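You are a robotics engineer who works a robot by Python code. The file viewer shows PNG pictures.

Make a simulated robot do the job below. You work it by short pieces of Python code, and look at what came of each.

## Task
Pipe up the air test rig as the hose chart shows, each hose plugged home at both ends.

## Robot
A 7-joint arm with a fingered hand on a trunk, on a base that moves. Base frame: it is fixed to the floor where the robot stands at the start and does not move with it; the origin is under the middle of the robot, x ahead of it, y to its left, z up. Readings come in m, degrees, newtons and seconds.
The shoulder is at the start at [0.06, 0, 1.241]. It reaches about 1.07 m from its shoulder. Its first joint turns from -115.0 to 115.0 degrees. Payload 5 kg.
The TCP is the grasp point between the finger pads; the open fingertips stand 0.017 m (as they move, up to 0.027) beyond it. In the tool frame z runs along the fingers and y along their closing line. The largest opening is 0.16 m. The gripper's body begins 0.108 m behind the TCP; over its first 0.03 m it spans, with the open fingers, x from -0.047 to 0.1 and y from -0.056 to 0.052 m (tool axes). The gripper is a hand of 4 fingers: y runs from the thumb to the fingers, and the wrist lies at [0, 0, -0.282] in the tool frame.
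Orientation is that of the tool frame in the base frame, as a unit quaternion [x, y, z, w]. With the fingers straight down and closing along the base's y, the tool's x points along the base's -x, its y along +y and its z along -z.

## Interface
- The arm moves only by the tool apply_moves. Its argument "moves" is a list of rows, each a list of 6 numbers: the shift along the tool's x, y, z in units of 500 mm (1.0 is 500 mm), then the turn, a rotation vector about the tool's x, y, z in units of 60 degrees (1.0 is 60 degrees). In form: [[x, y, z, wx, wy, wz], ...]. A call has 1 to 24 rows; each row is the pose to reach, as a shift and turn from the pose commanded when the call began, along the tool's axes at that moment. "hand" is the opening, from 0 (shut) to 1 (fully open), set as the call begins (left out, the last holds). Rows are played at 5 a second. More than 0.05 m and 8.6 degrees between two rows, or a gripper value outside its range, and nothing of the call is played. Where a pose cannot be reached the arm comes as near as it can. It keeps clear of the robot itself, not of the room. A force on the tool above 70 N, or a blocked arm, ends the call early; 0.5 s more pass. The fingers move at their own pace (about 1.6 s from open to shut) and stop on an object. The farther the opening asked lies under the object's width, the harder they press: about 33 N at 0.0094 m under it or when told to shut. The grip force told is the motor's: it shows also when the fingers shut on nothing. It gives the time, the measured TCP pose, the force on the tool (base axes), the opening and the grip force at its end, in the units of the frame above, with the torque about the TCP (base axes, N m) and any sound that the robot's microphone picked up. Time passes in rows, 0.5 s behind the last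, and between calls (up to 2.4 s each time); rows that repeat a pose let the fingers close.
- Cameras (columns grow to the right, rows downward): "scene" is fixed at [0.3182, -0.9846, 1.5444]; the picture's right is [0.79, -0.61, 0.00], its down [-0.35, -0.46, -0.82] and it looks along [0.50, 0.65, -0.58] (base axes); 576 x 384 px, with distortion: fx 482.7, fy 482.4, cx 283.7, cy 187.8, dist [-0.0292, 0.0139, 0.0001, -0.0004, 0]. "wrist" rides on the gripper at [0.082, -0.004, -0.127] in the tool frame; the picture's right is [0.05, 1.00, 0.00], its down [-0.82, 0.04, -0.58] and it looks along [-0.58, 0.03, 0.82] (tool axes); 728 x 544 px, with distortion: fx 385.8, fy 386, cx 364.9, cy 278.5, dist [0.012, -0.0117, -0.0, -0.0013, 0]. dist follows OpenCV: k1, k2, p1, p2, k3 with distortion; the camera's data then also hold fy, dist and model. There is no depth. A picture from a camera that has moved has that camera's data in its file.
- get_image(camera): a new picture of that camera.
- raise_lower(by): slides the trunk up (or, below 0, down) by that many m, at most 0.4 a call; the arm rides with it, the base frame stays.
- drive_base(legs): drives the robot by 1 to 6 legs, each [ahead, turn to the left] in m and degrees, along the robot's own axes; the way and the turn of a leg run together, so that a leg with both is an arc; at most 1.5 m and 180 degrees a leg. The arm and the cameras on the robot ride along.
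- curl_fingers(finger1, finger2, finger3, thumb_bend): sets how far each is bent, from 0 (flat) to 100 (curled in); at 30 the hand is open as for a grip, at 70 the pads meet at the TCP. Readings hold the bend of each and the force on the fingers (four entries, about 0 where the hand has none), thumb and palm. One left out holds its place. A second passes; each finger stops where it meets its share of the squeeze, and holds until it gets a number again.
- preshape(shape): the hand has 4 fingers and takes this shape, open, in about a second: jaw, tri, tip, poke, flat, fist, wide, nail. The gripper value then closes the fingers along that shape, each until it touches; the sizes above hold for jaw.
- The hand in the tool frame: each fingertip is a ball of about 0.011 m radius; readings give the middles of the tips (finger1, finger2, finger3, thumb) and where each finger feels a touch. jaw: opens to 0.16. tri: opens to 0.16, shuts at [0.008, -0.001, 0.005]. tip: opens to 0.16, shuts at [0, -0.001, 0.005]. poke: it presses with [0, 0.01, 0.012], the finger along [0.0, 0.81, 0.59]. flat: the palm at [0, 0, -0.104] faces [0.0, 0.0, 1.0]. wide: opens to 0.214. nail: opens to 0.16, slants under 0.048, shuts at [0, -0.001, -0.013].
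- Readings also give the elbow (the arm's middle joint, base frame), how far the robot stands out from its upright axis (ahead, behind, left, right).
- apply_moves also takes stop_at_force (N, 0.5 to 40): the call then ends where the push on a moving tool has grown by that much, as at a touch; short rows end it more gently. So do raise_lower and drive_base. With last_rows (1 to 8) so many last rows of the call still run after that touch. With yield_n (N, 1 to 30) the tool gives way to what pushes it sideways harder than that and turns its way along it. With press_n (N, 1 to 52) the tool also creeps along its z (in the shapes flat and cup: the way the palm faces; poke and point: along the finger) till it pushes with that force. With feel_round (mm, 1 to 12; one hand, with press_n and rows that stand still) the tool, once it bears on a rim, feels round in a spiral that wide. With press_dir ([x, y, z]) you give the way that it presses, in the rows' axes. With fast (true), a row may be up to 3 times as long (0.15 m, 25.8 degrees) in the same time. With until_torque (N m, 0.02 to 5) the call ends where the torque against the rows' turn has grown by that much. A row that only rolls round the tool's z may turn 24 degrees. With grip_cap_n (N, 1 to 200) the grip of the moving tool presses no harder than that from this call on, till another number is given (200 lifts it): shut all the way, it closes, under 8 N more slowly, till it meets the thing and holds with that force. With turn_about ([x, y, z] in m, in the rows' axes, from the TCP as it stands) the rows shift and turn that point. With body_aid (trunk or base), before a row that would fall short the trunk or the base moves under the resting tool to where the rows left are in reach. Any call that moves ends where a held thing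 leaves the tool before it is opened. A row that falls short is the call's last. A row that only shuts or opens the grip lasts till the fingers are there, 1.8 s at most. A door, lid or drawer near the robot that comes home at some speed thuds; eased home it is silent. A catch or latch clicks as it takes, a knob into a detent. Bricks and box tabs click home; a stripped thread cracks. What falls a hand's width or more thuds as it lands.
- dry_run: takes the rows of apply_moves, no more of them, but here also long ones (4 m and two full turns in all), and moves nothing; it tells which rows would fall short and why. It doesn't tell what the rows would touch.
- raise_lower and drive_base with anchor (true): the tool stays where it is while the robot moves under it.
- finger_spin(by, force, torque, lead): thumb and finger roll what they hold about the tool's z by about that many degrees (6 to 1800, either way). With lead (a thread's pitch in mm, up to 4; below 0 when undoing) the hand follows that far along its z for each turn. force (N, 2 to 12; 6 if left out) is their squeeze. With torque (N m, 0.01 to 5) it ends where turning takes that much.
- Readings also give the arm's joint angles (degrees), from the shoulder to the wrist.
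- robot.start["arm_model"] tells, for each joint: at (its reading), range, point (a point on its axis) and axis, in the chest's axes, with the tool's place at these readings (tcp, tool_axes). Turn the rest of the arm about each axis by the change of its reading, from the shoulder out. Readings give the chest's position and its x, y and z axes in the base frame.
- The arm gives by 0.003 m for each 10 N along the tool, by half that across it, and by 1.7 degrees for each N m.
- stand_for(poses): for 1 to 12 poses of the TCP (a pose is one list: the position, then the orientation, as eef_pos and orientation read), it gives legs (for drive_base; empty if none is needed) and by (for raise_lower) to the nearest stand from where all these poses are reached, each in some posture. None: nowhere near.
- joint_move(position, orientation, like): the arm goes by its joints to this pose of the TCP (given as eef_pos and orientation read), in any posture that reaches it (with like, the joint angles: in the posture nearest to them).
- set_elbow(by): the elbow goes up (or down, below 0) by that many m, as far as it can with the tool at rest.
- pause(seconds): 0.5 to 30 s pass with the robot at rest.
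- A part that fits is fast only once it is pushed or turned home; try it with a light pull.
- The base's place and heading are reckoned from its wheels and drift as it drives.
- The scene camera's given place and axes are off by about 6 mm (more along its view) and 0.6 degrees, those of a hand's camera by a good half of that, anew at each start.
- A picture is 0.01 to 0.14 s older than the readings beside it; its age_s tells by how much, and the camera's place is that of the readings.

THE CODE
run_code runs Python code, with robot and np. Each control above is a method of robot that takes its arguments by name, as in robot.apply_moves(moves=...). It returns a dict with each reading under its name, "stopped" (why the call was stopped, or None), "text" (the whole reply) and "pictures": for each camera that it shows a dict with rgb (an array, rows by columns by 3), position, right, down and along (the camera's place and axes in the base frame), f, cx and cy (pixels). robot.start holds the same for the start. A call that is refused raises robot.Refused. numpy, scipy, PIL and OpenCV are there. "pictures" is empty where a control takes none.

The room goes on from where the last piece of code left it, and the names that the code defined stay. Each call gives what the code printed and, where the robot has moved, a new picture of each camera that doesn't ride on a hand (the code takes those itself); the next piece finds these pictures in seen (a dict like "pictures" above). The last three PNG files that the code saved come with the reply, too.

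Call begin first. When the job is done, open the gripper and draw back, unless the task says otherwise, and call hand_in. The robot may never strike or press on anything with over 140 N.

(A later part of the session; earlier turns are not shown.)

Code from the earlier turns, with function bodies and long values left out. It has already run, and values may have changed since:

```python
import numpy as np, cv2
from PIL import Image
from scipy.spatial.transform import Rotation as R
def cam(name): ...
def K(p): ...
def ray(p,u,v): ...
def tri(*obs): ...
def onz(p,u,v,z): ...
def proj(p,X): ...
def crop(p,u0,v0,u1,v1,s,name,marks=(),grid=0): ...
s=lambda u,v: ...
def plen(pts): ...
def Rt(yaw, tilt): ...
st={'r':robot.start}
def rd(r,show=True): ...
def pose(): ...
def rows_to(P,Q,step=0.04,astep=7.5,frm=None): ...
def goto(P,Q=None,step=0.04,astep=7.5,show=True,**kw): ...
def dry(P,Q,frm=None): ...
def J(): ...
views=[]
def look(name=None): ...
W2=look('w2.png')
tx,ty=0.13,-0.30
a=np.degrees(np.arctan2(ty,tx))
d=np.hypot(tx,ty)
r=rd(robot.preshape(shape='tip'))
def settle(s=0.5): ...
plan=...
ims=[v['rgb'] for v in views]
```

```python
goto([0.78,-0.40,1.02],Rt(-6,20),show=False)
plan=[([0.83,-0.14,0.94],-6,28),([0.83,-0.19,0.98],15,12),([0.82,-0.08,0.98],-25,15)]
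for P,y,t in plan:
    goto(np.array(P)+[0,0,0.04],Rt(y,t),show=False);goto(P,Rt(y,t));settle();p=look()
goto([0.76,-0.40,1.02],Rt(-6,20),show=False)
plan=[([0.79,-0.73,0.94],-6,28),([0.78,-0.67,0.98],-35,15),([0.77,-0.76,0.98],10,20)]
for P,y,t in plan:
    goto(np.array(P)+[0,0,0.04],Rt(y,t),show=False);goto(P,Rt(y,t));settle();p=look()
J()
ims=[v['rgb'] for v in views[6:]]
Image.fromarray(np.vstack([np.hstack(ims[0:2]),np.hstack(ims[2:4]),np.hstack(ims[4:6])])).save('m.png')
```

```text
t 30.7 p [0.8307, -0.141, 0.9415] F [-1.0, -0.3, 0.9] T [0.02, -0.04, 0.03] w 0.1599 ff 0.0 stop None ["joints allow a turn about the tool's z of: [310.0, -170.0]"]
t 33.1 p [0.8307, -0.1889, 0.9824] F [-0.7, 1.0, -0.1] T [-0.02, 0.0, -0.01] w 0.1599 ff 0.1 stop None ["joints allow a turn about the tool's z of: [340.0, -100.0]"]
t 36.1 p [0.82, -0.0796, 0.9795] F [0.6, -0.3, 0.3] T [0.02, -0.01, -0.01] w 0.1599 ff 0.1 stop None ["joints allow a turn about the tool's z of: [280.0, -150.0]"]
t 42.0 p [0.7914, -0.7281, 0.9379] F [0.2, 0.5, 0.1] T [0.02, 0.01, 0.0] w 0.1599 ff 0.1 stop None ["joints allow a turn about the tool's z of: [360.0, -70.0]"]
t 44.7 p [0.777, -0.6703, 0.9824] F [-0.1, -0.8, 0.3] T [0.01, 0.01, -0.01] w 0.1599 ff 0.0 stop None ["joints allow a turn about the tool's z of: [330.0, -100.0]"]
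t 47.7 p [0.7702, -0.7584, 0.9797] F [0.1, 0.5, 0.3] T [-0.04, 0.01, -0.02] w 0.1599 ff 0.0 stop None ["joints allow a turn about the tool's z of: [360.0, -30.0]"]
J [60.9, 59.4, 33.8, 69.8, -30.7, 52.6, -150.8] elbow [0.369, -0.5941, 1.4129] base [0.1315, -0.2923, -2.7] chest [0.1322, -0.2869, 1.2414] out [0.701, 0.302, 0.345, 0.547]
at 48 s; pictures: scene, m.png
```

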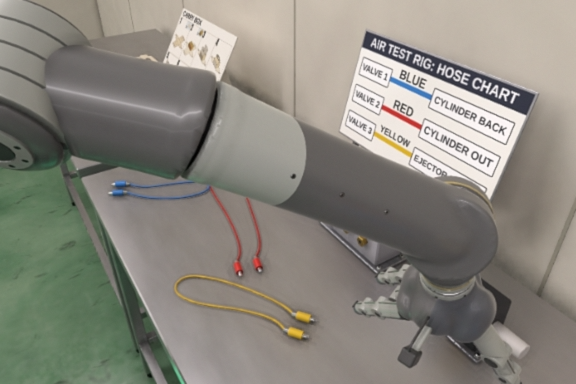

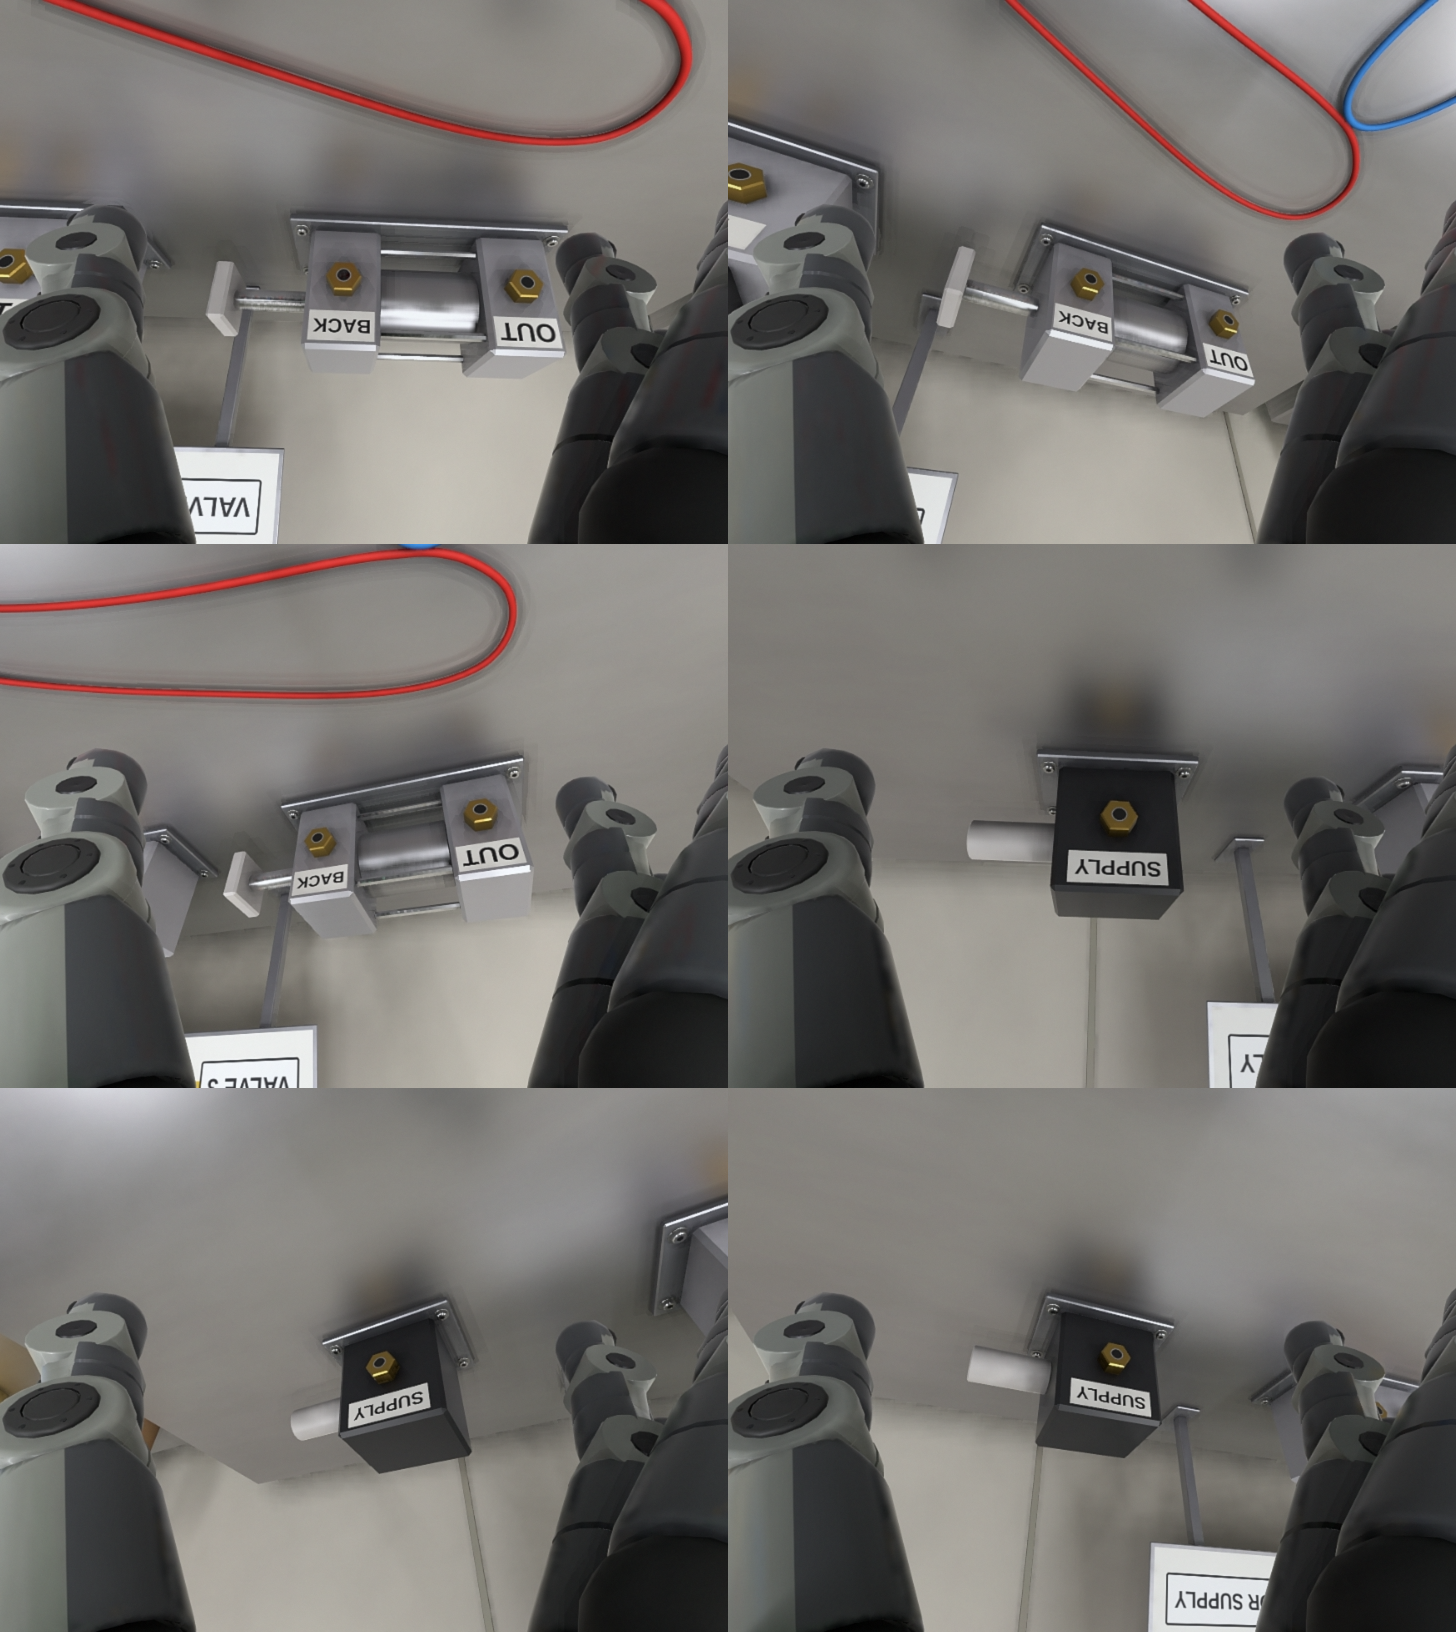

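```python
from scipy import ndimage as ndi
from scipy.optimize import least_squares
def dark(p,u,v,rad=11):
    u=int(round(u));v=int(round(v));s=4
    c=cv2.resize(p['rgb'][v-rad:v+rad+1,u-rad:u+rad+1],None,fx=s,fy=s,interpolation=cv2.INTER_CUBIC).astype(float)
    g=c[...,0]*0.5+c[...,1]*0.5
    m0=ndi.gaussian_filter(g,4);h=rad*s+2
    sub=m0[h-14:h+15,h-14:h+15];i,j=np.unravel_index(sub.argmin(),sub.shape);i+=h-14;j+=h-14
    lo=m0[i,j];th=lo+0.45*(np.percentile(g,75)-lo)
    lab,n=ndi.label(g<th);m=ndi.binary_fill_holes(lab==lab[i,j]);y,x=ndi.center_of_mass(m)
    return (u-rad+(x+.5)/s-.5,v-rad+(y+.5)/s-.5),m.sum()/s/s
def red(p,u,v,rad=12):
    u=int(u);v=int(v);c=p['rgb'][v-rad:v+rad+1,u-rad:u+rad+1].astype(float)
    w=np.clip(c[...,0]-c[...,1]-25,0,40);y,x=ndi.center_of_mass(w);return (u-rad+x,v-rad+y),(w>0).sum()
raw={0:{'v3':(335,245),'v2':(401,247),'v1':(465,251),'l3':(330,357),'l2':(398,359),'l1':(465,362)},
1:{'v3':(318,272),'v2':(403,275),'v1':(486,278)},
2:{'v3':(356,284),'v2':(415,305),'v1':(467,323),'l3':(327,410),'l2':(394,423),'l1':(453,434)},
3:{'v3':(324,305),'v2':(389,289),'v1':(460,270),'l3':(341,425),'l2':(412,414),'l1':(493,402)},
4:{'l3':(314,378),'l2':(395,379),'l1':(476,381)},
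5:{'v3':(339,276),'v2':(405,278),'v1':(472,281)},
6:{'back':(343,275),'out':(527,282)},7:{'back':(364,277),'out':(502,320)},8:{'back':(317,293),'out':(480,264)},
9:{'sup':(391,270)},10:{'sup':(379,272)},11:{'sup':(389,265)}}
obs=[];tiles=[]
for i,d in raw.items():
    for n,uv in d.items():
        c,a=(red if n[0]=='l' else dark)(views[i],*uv);obs.append((i,n,c))
        u,v=int(uv[0]),int(uv[1]);t=cv2.resize(views[i]['rgb'][v-15:v+15,u-15:u+15],None,fx=5,fy=5,interpolation=cv2.INTER_CUBIC).copy()
        cv2.drawMarker(t,(int((c[0]-u+15.5)*5),int((c[1]-v+15.5)*5)),(0,255,0),0,10,1);tiles.append(t)
while len(tiles)%9:tiles.append(tiles[0]*0)
Image.fromarray(np.vstack([np.hstack(tiles[i:i+9]) for i in range(0,len(tiles),9)])).save('t.png')
def fixcam(p,x):
    M=np.stack([p['right'],p['down'],p['along']],1)
    U,_,Vt=np.linalg.svd(M);M=U@Vt
    M2=M@R.from_rotvec(x[3:6]).as_matrix();q=dict(p);q['position']=np.array(p['position'])+M@x[:3]
    q['right'],q['down'],q['along']=M2.T;return q
names=sorted({n for _,n,_ in obs})
X0=np.array([tri(*[(views[i],*c) for i,m,c in obs if m==n])[0] for n in names])
def res(z):
    X=z[6:].reshape(-1,3);cs={i:fixcam(views[i],z[:6]) for i in raw}
    return np.r_[np.concatenate([proj(cs[i],X[names.index(n)])[0]-c for i,n,c in obs]),z[:3]/0.004*0.5,z[3:6]/0.007*0.5]
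z0=np.r_[np.zeros(6),X0.ravel()];print('rms0',np.sqrt((res(z0)[:-6]**2).mean()))
sol=least_squares(res,z0,x_scale=0.001);print('rms',np.sqrt((sol.fun[:-6]**2).mean()),sol.x[:3],np.degrees(sol.x[3:6]))
cov=np.linalg.inv(sol.jac.T@sol.jac)*0.25;print(np.sqrt(np.diag(cov))[:9])
HE=sol.x[:6];PT=dict(zip(names,sol.x[6:].reshape(-1,3)))
for n,x in zip(names,X0):print(n,PT[n],x)
for k,(i,n,c) in enumerate(obs):print(i,n,sol.fun[2*k:2*k+2].round(1),end='; ')
```

```text
rms0 0.8323824813659882
rms 0.49836191483565256 [-0.0006  0.0041  0.005 ] [0.1959 0.7139 0.4173]
[0.0008 0.0009 0.0012 0.0023 0.0025 0.0037 0.0006 0.0005 0.0009]
back [ 0.9259 -0.1583  0.9018] [ 0.9245 -0.1615  0.8989]
l1 [ 0.9418 -0.372   0.9788] [ 0.9417 -0.3724  0.9762]
l2 [ 0.9366 -0.4222  0.9787] [ 0.9363 -0.4237  0.9767]
l3 [ 0.9316 -0.4721  0.9784] [ 0.9309 -0.4748  0.9771]
out [ 0.937  -0.0379  0.9028] [ 0.937  -0.0385  0.8981]
sup [ 0.8757 -0.7171  0.9004] [ 0.8749 -0.7195  0.8964]
v1 [ 0.9054 -0.3682  0.9025] [ 0.9051 -0.3695  0.8983]
v2 [ 0.9005 -0.4181  0.9022] [ 0.8998 -0.4204  0.8987]
v3 [ 0.8956 -0.4679  0.9019] [ 0.8944 -0.4713  0.899 ]
0 v3 [-0.1 -0. ]; 0 v2 [0.3 0.1]; 0 v1 [0.6 0.1]; 0 l3 [-0.6  0.5]; 0 l2 [-0.2  0.5]; 0 l1 [-0.1  0.4]; 1 v3 [-0.   0.7]; 1 v2 [-0.1  0.7]; 1 v1 [-0.3  0.6]; 2 v3 [0.6 0.4]; 2 v2 [0.6 0.6]; 2 v1 [0.5 0.7]; 2 l3 [-0.4  0.2]; 2 l2 [-0.6  0.3]; 2 l1 [-0.5  0.3]; 3 v3 [-0.1  0.2]; 3 v2 [-0.3  0.1]; 3 v1 [-0.5  0.2]; 3 l3 [ 0.3 -0.2]; 3 l2 [ 0.  -0.3]; 3 l1 [-0.2 -0.5]; 4 l3 [ 0.5 -0.5]; 4 l2 [ 0.5 -0.5]; 4 l1 [ 0.5 -0.2]; 5 v3 [-0.4 -1.3]; 5 v2 [-0.4 -1.5]; 5 v1 [-0.1 -1.6]; 6 back [ 0.2 -0. ]; 6 out [-0.9 -0.2]; 7 back [-0.1 -0.1]; 7 out [0.7 0.2]; 8 back [-0.1  0.1]; 8 out [0.3 0. ]; 9 sup [-0.2 -0.2]; 10 sup [0.2 0.9]; 11 sup [ 0.5 -0.6];
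at 48 s; pictures: t.png
```

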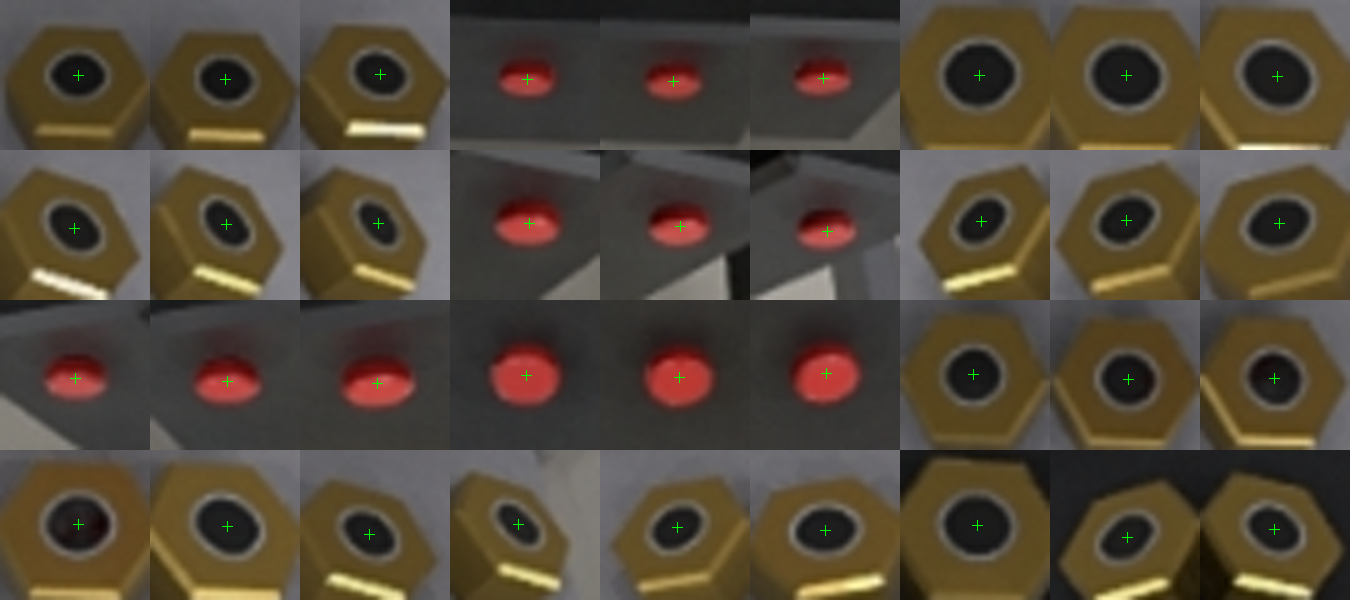

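```python
def look(name=None):
    p=fixcam(cam('wrist'),HE);p['tcp']=pose()
    if name:Image.fromarray(p['rgb']).save(name)
    return p
def hand(w,n=1,show=True,**kw):
    r=rd(robot.apply_moves(moves=[[0]*6]*n,hand=float(w/0.16),**kw),show)
    if show:print('  tips',r['fingertips'],'bend',r['bend'],'ff',r['finger forces'])
    return r
goto([0.72,-0.68,1.08],Rt(-6,10),show=False)
goto([0.55,-0.62,1.2],Rt(50,0));J()
out=[]
def both():
    settle();a=look();b=cam('scene');u,v=proj(b,pose()[0])[0].astype(int)
    im=np.pad(b['rgb'],((200,200),(200,200),(0,0)))[v+200-170:v+200+34,u+200-136:u+200+137]
    out.append(np.hstack([a['rgb'],cv2.resize(im,(728,544),interpolation=cv2.INTER_CUBIC)]))
hand(0.018);both()
rd(robot.preshape(shape='nail'));hand(0.04);hand(0.018);both()
r=rd(robot.curl_fingers(finger1=100,finger3=100));print(r['fingertips'],r['bend'],r['finger forces']);both()
Image.fromarray(np.vstack(out)).save('m.png')
```

```text
t 52.1 p [0.5511, -0.6219, 1.1997] F [-0.6, 0.4, 0.2] T [-0.01, 0.04, 0.01] w 0.1599 ff 0.1 stop None ["joints allow a turn about the tool's z of: [360.0, 0.0]"]
J [101.8, 50.3, 94.9, 103.8, -81.8, 101.9, -172.3] elbow [0.1552, -0.5847, 1.4928] base [0.1315, -0.2923, -2.7] chest [0.1325, -0.2876, 1.2408] out [0.529, 0.302, 0.345, 0.408]
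t 55.2 p [0.551, -0.6224, 1.1998] F [-0.1, 0.8, -0.6] T [-0.02, 0.0, 0.01] w 0.0176 ff 0.1 stop None ['mean force: [-0.12, 0.01, -0.11]', "joints allow a turn about the tool's z of: [360.0, 0.0]"]
  tips [[0.0306, 0.1246, -0.0153], [0.0, 0.0158, 0.0062], [-0.031, 0.1249, -0.0145], [-0.0006, -0.0219, 0.0028]] bend [1.0, 68.0, 1.0, 65.0] ff [0.0, 0.1, 0.1, 0.0, 0.1, 0.0]
t 56.6 p [0.5511, -0.6224, 1.1998] F [0.1, 0.8, 0.4] T [0.01, 0.01, 0.0] w 0.1601 ff 0.2 stop None []
t 59.9 p [0.5511, -0.6224, 1.1998] F [0.4, -0.4, -0.2] T [0.04, 0.02, -0.01] w 0.0375 ff 0.1 stop None ['mean force: [-0.07, -0.07, -0.05]', "joints allow a turn about the tool's z of: [360.0, 0.0]"]
  tips [[0.0295, 0.1215, -0.0117], [0.0007, 0.0294, -0.0115], [-0.0301, 0.1224, -0.0128], [0.0, -0.0318, -0.0141]] bend [3.0, 65.0, 3.0, 50.0] ff [0.0, 0.0, 0.0, 0.0, 0.0, 0.1]
t 61.4 p [0.5511, -0.6224, 1.1998] F [-0.3, 0.4, -0.1] T [0.03, -0.03, 0.0] w 0.0172 ff 0.2 stop None ['mean force: [-0.21, -0.03, 0.08]', "joints allow a turn about the tool's z of: [360.0, 0.0]"]
  tips [[0.0301, 0.1209, -0.0105], [0.0, 0.0169, -0.0122], [-0.0304, 0.1214, -0.0104], [-0.0003, -0.0229, -0.0136]] bend [4.0, 72.0, 4.0, 56.0] ff [0.0, 0.0, 0.0, 0.1, 0.0, 0.0]
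t 63.2 p [0.5511, -0.6224, 1.1998] F [-0.1, -0.2, 0.4] T [0.01, 0.01, -0.05] w 0.0836 ff 0.1 stop None ['mean force: [0.07, -0.18, -0.02]']
[[0.0299, 0.0676, 0.0134], [0.0, 0.0186, -0.0112], [-0.0304, 0.0679, 0.0139], [0.0002, -0.0223, -0.0129]] [40.0, 71.0, 40.0, 56.0] [0.0, 0.1, 0.1, 0.1, 0.0, 0.0]
at 64 s; pictures: scene, m.png
```

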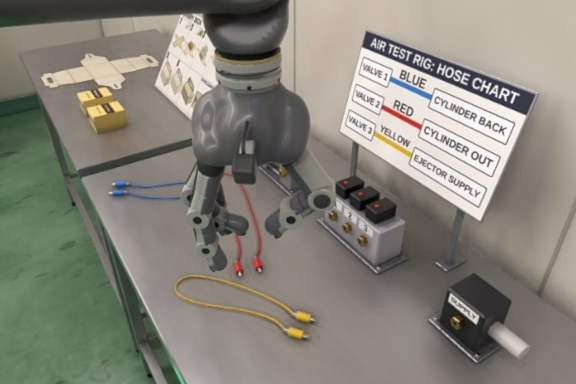

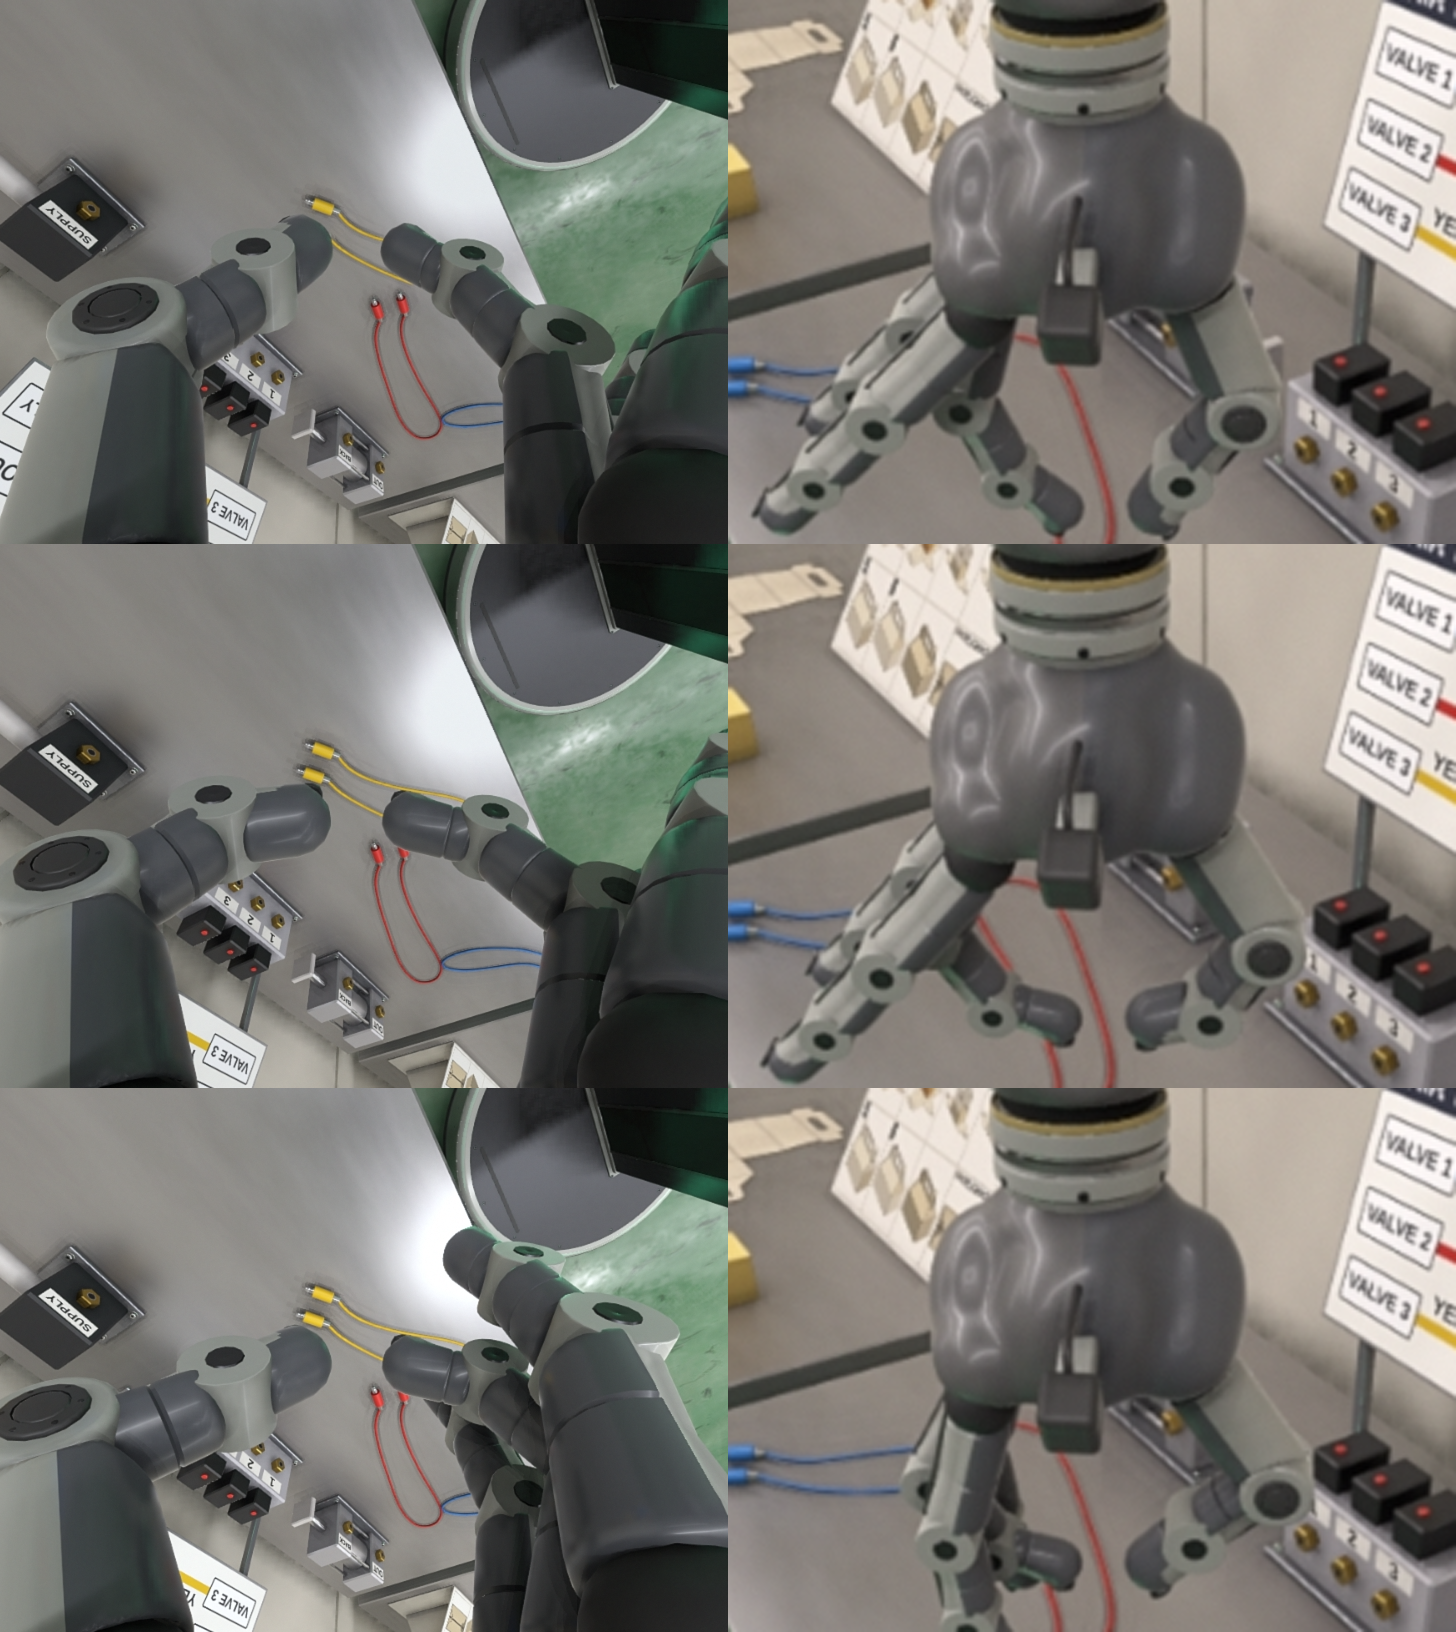

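```python
out=[]
for k in range(3):
    r=rd(robot.curl_fingers(finger1=100,finger3=100));print(r['fingertips'],r['bend'],r['finger forces'])
both()
rd(robot.preshape(shape='tip'));hand(0.018)
for k in range(4):
    r=rd(robot.curl_fingers(finger1=100,finger3=100));print(r['fingertips'],r['bend'],r['finger forces'])
both()
Image.fromarray(np.vstack(out)).save('m.png')
```

```text
t 65.0 p [0.5511, -0.6224, 1.1998] F [-0.3, -1.0, -0.1] T [0.03, 0.03, -0.01] w 0.0176 ff 0.0 stop None ['mean force: [0.52, -0.1, -0.04]']
[[0.0306, -0.0135, -0.0043], [0.0, 0.0186, -0.0112], [-0.0297, -0.0138, -0.0043], [0.0005, -0.0207, -0.0142]] [80.0, 71.0, 80.0, 52.0] [0.0, 0.0, 0.0, 0.0, 0.0, 0.0]
t 66.3 p [0.5511, -0.6224, 1.1998] F [-0.7, 0.6, -0.7] T [0.02, -0.01, -0.01] w 0.0182 ff 0.1 stop None ['mean force: [-0.1, -0.01, 0.01]']
[[0.0296, -0.0253, -0.0271], [0.0, 0.0186, -0.0112], [-0.0299, -0.0248, -0.0263], [0.0005, -0.0207, -0.0142]] [89.0, 71.0, 89.0, 52.0] [0.0, 0.0, 0.0, 0.0, 0.0, 0.0]
t 67.6 p [0.5511, -0.6224, 1.1998] F [-0.2, -0.8, -0.4] T [0.0, -0.01, 0.03] w 0.0328 ff 0.1 stop None ['mean force: [-0.05, -0.07, -0.02]']
[[0.0296, -0.0261, -0.0498], [0.0, 0.0186, -0.0112], [-0.0303, -0.0257, -0.0502], [0.0005, -0.0207, -0.0142]] [99.0, 71.0, 99.0, 57.0] [0.0, 0.0, 0.0, 0.1, 0.1, 0.1]
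t 69.0 p [0.551, -0.6224, 1.1998] F [-1.2, -0.2, 0.6] T [-0.01, -0.02, 0.0] w 0.1589 ff 0.0 stop None []
t 72.5 p [0.5511, -0.6224, 1.1998] F [-1.0, 0.0, 0.3] T [0.0, 0.04, 0.01] w 0.0167 ff 0.0 stop None ['mean force: [0.05, -0.1, 0.08]', "joints allow a turn about the tool's z of: [360.0, 0.0]"]
  tips [[0.0298, 0.1222, -0.0125], [0.0005, 0.0152, 0.0046], [-0.0305, 0.1229, -0.0136], [0.0001, -0.0204, 0.0034]] bend [3.0, 69.0, 3.0, 65.0] ff [0.1, 0.0, 0.0, 0.0, 0.0, 0.0]
t 73.7 p [0.5511, -0.6224, 1.1998] F [0.1, 0.3, 0.0] T [-0.02, 0.02, -0.05] w 0.0834 ff 0.1 stop None ['mean force: [-0.19, 0.08, -0.05]']
[[0.03, 0.0717, 0.0116], [-0.0005, 0.0195, 0.0066], [-0.0305, 0.0717, 0.0117], [0.0002, -0.0216, 0.0044]] [39.0, 66.0, 38.0, 66.0] [0.1, 0.0, 0.1, 0.0, 0.0, 0.0]
t 75.0 p [0.5511, -0.6224, 1.1998] F [-0.3, -0.7, -0.5] T [-0.01, -0.02, -0.01] w 0.0291 ff 0.0 stop None ['mean force: [-0.05, 0.08, 0.08]']
[[0.0303, 0.01, 0.0072], [-0.0005, 0.0195, 0.0066], [-0.0301, 0.0109, 0.0059], [0.0002, -0.0216, 0.0044]] [70.0, 66.0, 70.0, 66.0] [0.1, 0.0, 0.0, 0.0, 0.1, 0.1]
t 76.3 p [0.5511, -0.6224, 1.1998] F [-0.5, -0.2, 0.2] T [0.01, 0.0, -0.01] w 0.0254 ff 0.1 stop None ['mean force: [0.04, -0.19, -0.06]']
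[[0.0303, -0.0234, -0.0217], [-0.0005, 0.0195, 0.0066], [-0.0298, -0.0256, -0.0247], [0.0002, -0.0216, 0.0044]] [88.0, 66.0, 89.0, 66.0] [0.0, 0.0, 0.1, 0.1, 0.0, 0.1]
t 77.6 p [0.5511, -0.6224, 1.1998] F [0.0, -0.6, -0.5] T [0.02, 0.01, -0.01] w 0.0432 ff 0.1 stop None ['mean force: [-0.07, -0.08, 0.06]']
[[0.03, -0.0265, -0.0461], [-0.0005, 0.0195, 0.0066], [-0.0295, -0.0262, -0.049], [0.0002, -0.0216, 0.0044]] [97.0, 66.0, 98.0, 37.0] [0.1, 0.0, 0.1, 0.0, 0.0, 0.0]
at 78 s; pictures: scene, m.png
```

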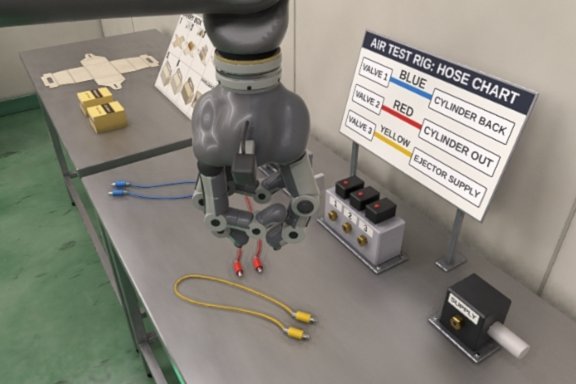

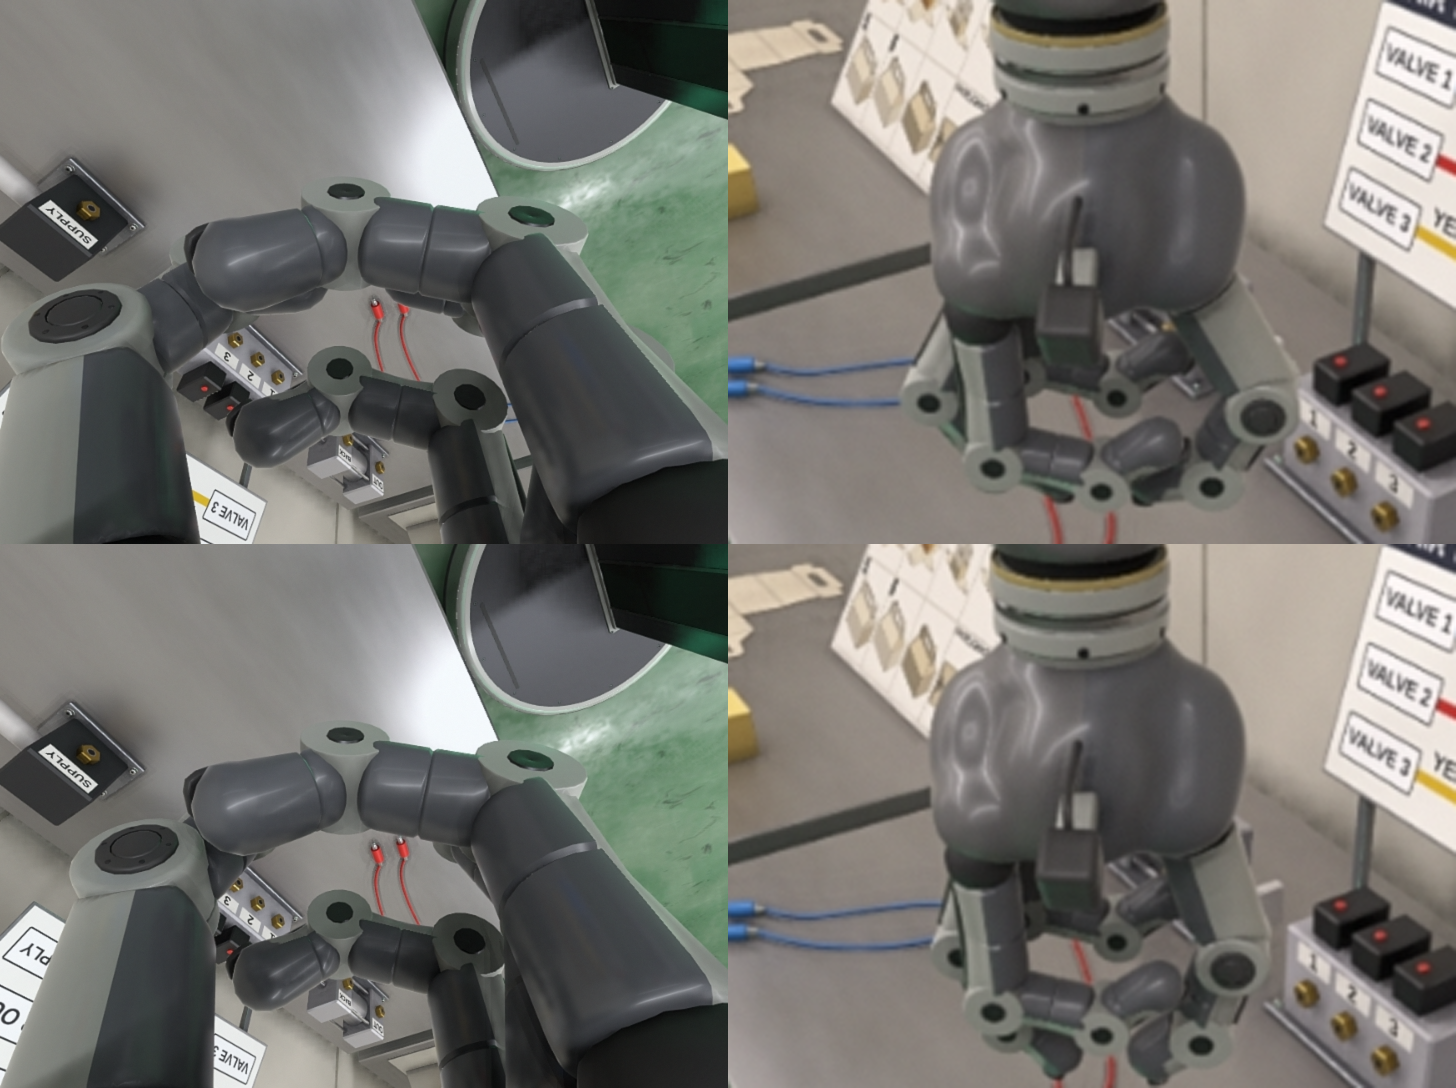

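```python
rd(robot.preshape(shape='tip'));hand(0.16,show=False)
goto([0.62,-0.50,1.08],Rt(-20,0),show=False)
goto([0.665,-0.53,0.93],Rt(-58,0));J();settle();Y1=look()
goto([0.68,-0.53,0.92],Rt(-58,-30));J();settle();Y2=look()
goto([0.68,-0.53,0.89],Rt(-30,25));J();settle();Y3=look()
Image.fromarray(np.vstack([np.hstack([Y1['rgb'],Y2['rgb']]),np.hstack([Y3['rgb'],Y3['rgb']*0])])).save('m.png')
```

```text
t 79.0 p [0.5511, -0.6224, 1.1998] F [0.1, 0.1, 0.2] T [-0.03, 0.02, -0.01] w 0.1568 ff 0.0 stop None []
t 83.6 p [0.6644, -0.5304, 0.9293] F [-0.6, -0.2, -0.5] T [0.03, 0.0, 0.0] w 0.159 ff 0.1 stop None ["joints allow a turn about the tool's z of: [230.0, -140.0]"]
J [72.5, 68.2, 68.3, 106.1, -94.2, 76.2, -30.5] elbow [0.3213, -0.6342, 1.3721] base [0.1315, -0.2923, -2.7] chest [0.133, -0.2876, 1.2394] out [0.682, 0.302, 0.345, 0.422]
t 85.4 p [0.6811, -0.5296, 0.9209] F [0.0, 0.0, -1.0] T [-0.03, -0.01, 0.03] w 0.159 ff 0.2 stop None ["joints allow a turn about the tool's z of: [340.0, -100.0]"]
J [62.3, 79.0, 63.2, 73.2, -76.9, 103.1, -68.9] elbow [0.3857, -0.6206, 1.296] base [0.1315, -0.2923, -2.7] chest [0.1332, -0.2876, 1.2398] out [0.711, 0.302, 0.345, 0.416]
t 88.1 p [0.6796, -0.5303, 0.8888] F [0.6, -0.1, 0.2] T [0.0, 0.02, 0.02] w 0.159 ff 0.2 stop None ["joints allow a turn about the tool's z of: [230.0, -240.0]"]
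J [76.2, 68.7, 62.1, 124.3, -132.7, 58.6, -18.0] elbow [0.2975, -0.6419, 1.3672] base [0.1315, -0.2923, -2.7] chest [0.1332, -0.287, 1.2412] out [0.65, 0.302, 0.345, 0.436]
at 89 s; pictures: scene, m.png
```

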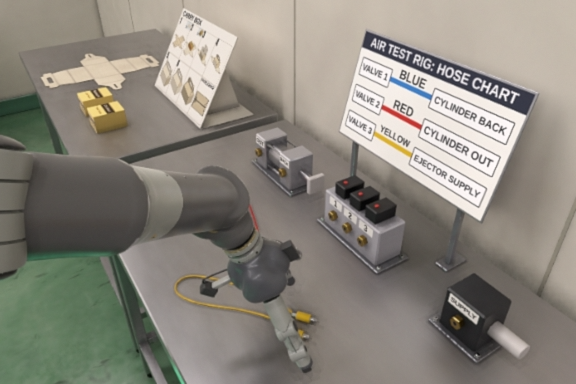

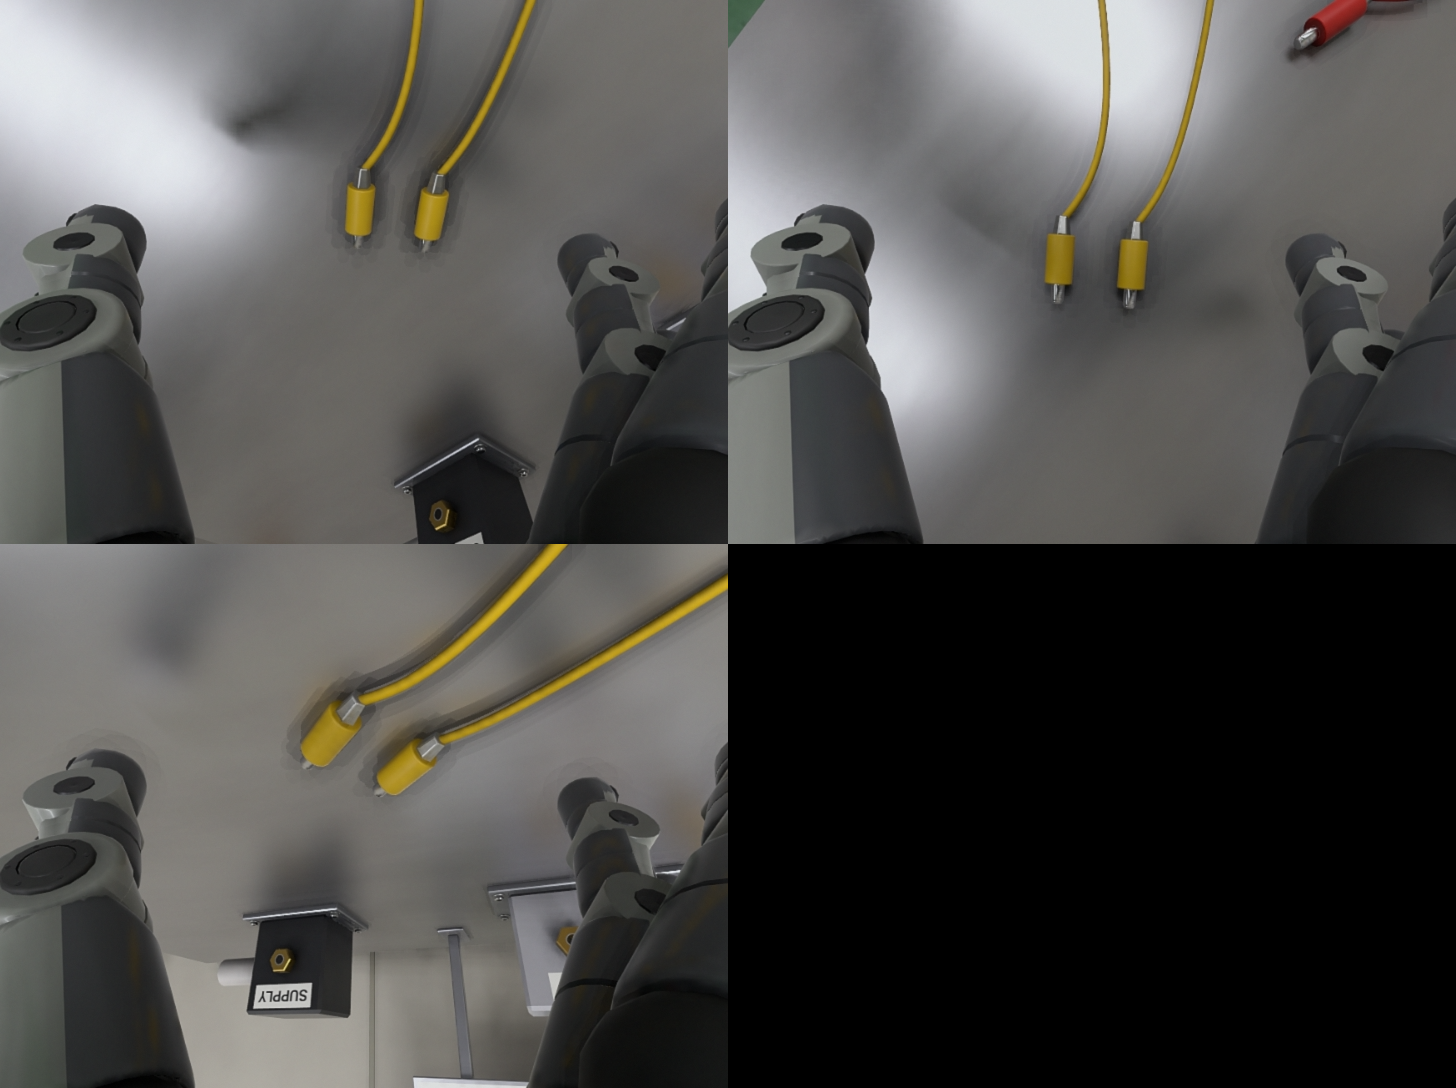

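```python
def cmask(rgb,col):
    c=rgb.astype(float);r,g,b=c[...,0],c[...,1],c[...,2]
    if col=='y':return (np.minimum(r,g*1.2)-b)/(r+g+b+30)*3
    if col=='r':return (r-np.maximum(g,b))/(r+g+b+30)*2.2
    if col=='b':return (b-r)/(r+g+b+30)*2.8
def outline(p,col,u,v,rad=70,op=13,th=0.42):
    s=3;u=int(u);v=int(v);u0=max(u-rad,0);v0=max(v-rad,0)
    m=cv2.resize(cmask(p['rgb'][v0:v+rad,u0:u+rad],col),None,fx=s,fy=s,interpolation=cv2.INTER_CUBIC)>th
    m=ndi.binary_fill_holes(m)
    mo=cv2.morphologyEx(m.astype(np.uint8),cv2.MORPH_OPEN,cv2.getStructuringElement(cv2.MORPH_ELLIPSE,(op*s,op*s)))
    lab,n=ndi.label(mo);cs=np.array(ndi.center_of_mass(mo,lab,range(1,n+1)))
    k=np.argmin(np.hypot(cs[:,1]-(u-u0)*s,cs[:,0]-(v-v0)*s))+1
    mm=ndi.binary_dilation(lab==k,iterations=int(op*s*0.3))&m
    pts=np.argwhere(mm)[:,::-1];h=cv2.convexHull(pts.astype(np.int32))[:,0]
    return (h+.5)/s-.5+[u0,v0]
ANG=np.linspace(0,2*np.pi,36,endpoint=False);DIRS=np.stack([np.cos(ANG),np.sin(ANG)])
def axis_of(yaw,pit):return np.array([np.cos(pit)*np.cos(yaw),np.cos(pit)*np.sin(yaw),np.sin(pit)])
def cylpts(c,a,r,L):
    e1=np.cross(a,[0,0,1.]);e1/=np.linalg.norm(e1);e2=np.cross(a,e1);t=np.linspace(0,2*np.pi,40,endpoint=False)
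    ring=r*(np.outer(np.cos(t),e1)+np.outer(np.sin(t),e2));return np.vstack([c+a*L/2+ring,c-a*L/2+ring])
def supp(p,c,a,r,L):return (proj(p,cylpts(c,a,r,L))@DIRS).max(0)
def fitplug(obs,c0,yaw0,free_size=False,z=None):
    def f(x):
        c=x[:3].copy()
        if z is not None:c[2]=z
        r,L=(x[4],x[5]) if free_size else (PR,PL)
        return np.concatenate([supp(p,c,axis_of(x[3],0),r,L)-(h@DIRS).max(0) for p,h in obs])
    s=least_squares(f,np.r_[c0,np.radians(yaw0),0.008,0.028],x_scale=[.001,.001,.001,.03,.001,.001],loss='soft_l1',f_scale=1.0)
    if z is not None:s.x[2]=z
    return s.x[:3],np.degrees(s.x[3]),s.x[4:],np.sqrt((s.fun**2).mean())
for uv,c0 in [([(360,210),(331,260),(330,190)],[0.67,-0.55,0.85]),([(431,216),(404,264),(405,222)],[0.70,-0.53,0.85])]:
    ob=[(p,outline(p,'y',*q)) for p,q in zip([Y1,Y2,Y3],uv)]
    print(fitplug(ob,c0,-58,True))
crop(Y2,300,200,440,320,8,'c1.png',grid=10)
crop(views[4],280,240,490,330,6,'c2.png',grid=10)
```

```text
(array([ 0.6723, -0.5434,  0.858 ]), np.float64(-59.27130155815752), array([0.0074, 0.0254]), np.float64(1.6192181006301516))
(array([ 0.7067, -0.5234,  0.8576]), np.float64(-58.82728042404037), array([0.0077, 0.0255]), np.float64(1.574419218314555))
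at 89 s; pictures: c1.png, c2.png
```

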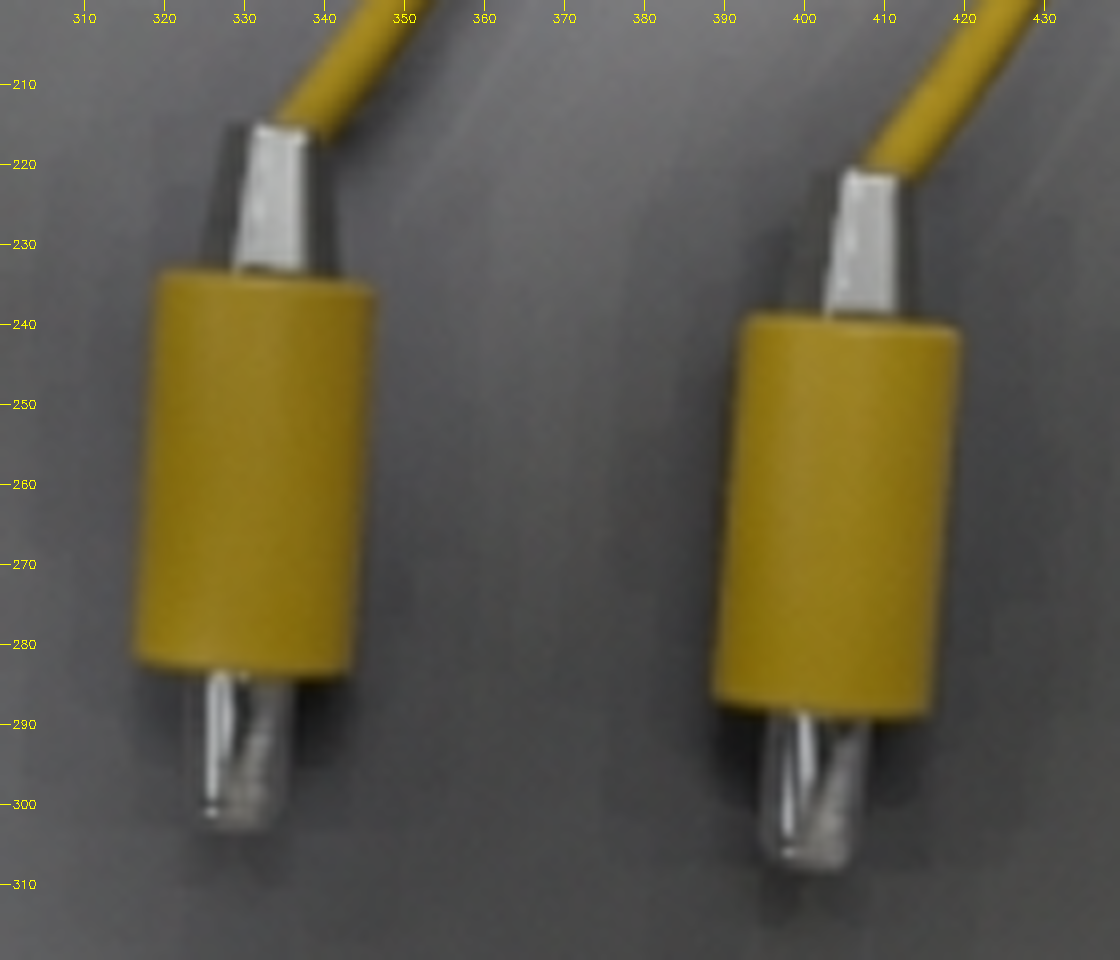

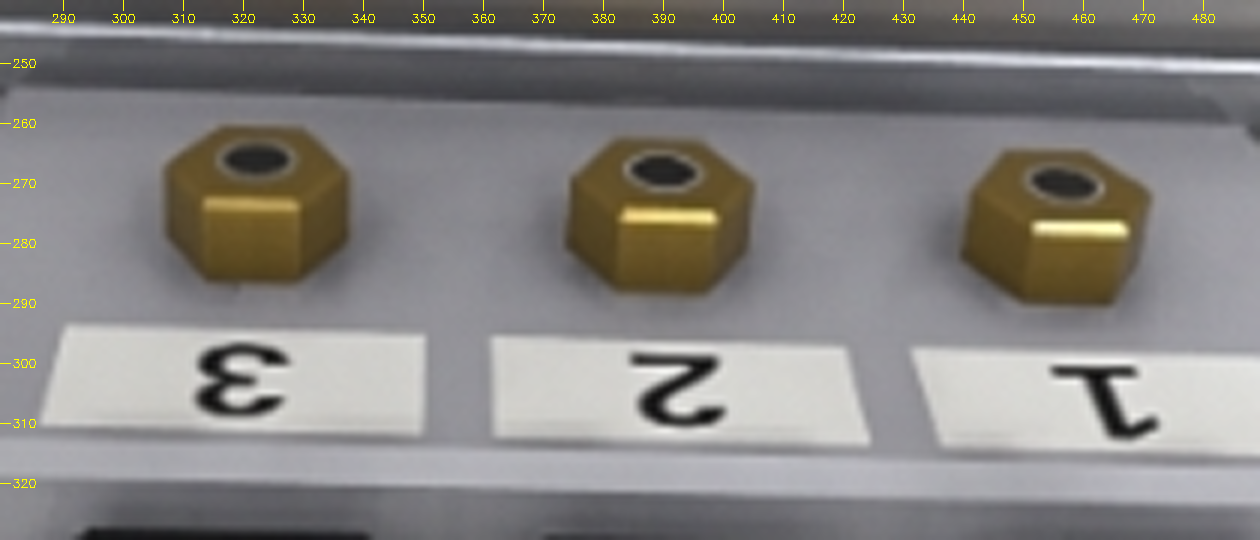

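```python
PR,PL=0.0075,0.027
def Rg(yaw,tilt=35,roll=3):
    return R.from_euler('z',yaw,degrees=True)*R.from_euler('x',roll,degrees=True)*R.from_euler('y',-tilt,degrees=True)*R.from_quat([0,1,0,0])
PC=np.array([0,-0.003,0.0045])
def fine(P,Q,n=2,tol=0.0004):
    for k in range(n):
        settle();p,q=pose()
        if np.linalg.norm(p-P)<tol and (q.inv()*Q).magnitude()<np.radians(0.3):return
        goto(P,Q,show=False)
    settle()
def draw(p,items,name,box=None,s=2):
    im=cv2.resize(p['rgb'],None,fx=s,fy=s,interpolation=cv2.INTER_CUBIC).copy()
    for X,col in items:
        for u,v in proj(p,X):cv2.circle(im,(int((u+.5)*s),int((v+.5)*s)),1,col,-1)
    if box:im=im[box[1]*s:box[3]*s,box[0]*s:box[2]*s]
    Image.fromarray(im).save(name)
c=np.array([0.7067,-0.5234,0.8576]);yaw=-58.8
a=axis_of(np.radians(yaw),0);Q=Rg(yaw)
G=c-a*0.004+[0,0,0.0035]
goto(pose()[0]+[0,0,0.05],show=False)
hand(0.024)
P=G+[0,0,0.03]-Q.apply(PC)
goto(P+[0,0,0.03],Q,show=False);goto(P,Q);fine(P,Q);J();print(pose()[0]-P)
H=look()
uv=proj(H,c)[0];ob=[(H,outline(H,'y',*uv,op=19))]
print(fitplug(ob,c,yaw), fitplug(ob,c,yaw,z=0.8576))
tips=pose()[0]+pose()[1].apply(np.array(st['r']['fingertips']))
print(tips)
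draw(H,[(cylpts(c,a,PR,PL),(0,255,0)),(tips,(255,0,0))],'h.png')
```

```text
t 92.6 p [0.6809, -0.5294, 0.9394] F [0.0, 0.2, -1.1] T [-0.03, 0.02, -0.01] w 0.0244 ff 0.1 stop None ['mean force: [-0.01, 0.12, -0.02]', "joints allow a turn about the tool's z of: [230.0, -250.0]"]
  tips [[0.0303, 0.1207, -0.0116], [0.0004, 0.0223, 0.0055], [-0.03, 0.1234, -0.0143], [0.0003, -0.0246, 0.0037]] bend [3.0, 64.0, 2.0, 63.0] ff [0.0, 0.0, 0.0, 0.0, 0.1, 0.0]
t 94.8 p [0.7068, -0.5162, 0.8957] F [0.0, 0.4, 0.1] T [0.01, -0.01, 0.03] w 0.0245 ff 0.0 stop None ["joints allow a turn about the tool's z of: [170.0, -300.0]"]
J [61.5, 70.2, 59.6, 122.2, -147.2, 82.7, 14.9] elbow [0.3842, -0.612, 1.3559] base [0.1315, -0.2923, -2.7] chest [0.1331, -0.2861, 1.2419] out [0.713, 0.302, 0.345, 0.399]
[ 0.0006  0.0012 -0.0007]
(array([ 0.7213, -0.5494,  0.8404]), np.float64(-58.06708238817684), array([0.008, 0.028]), np.float64(2.024363343814011)) (array([ 0.7088, -0.5298,  0.8576]), np.float64(-59.091887214089084), array([0.008, 0.028]), np.float64(4.475878021469174))
[[ 0.7963 -0.4223  0.896 ]
 [ 0.727  -0.5058  0.8906]
 [ 0.819  -0.4659  0.9291]
 [ 0.6864 -0.5294  0.8898]]
at 97 s; pictures: scene, h.png
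```

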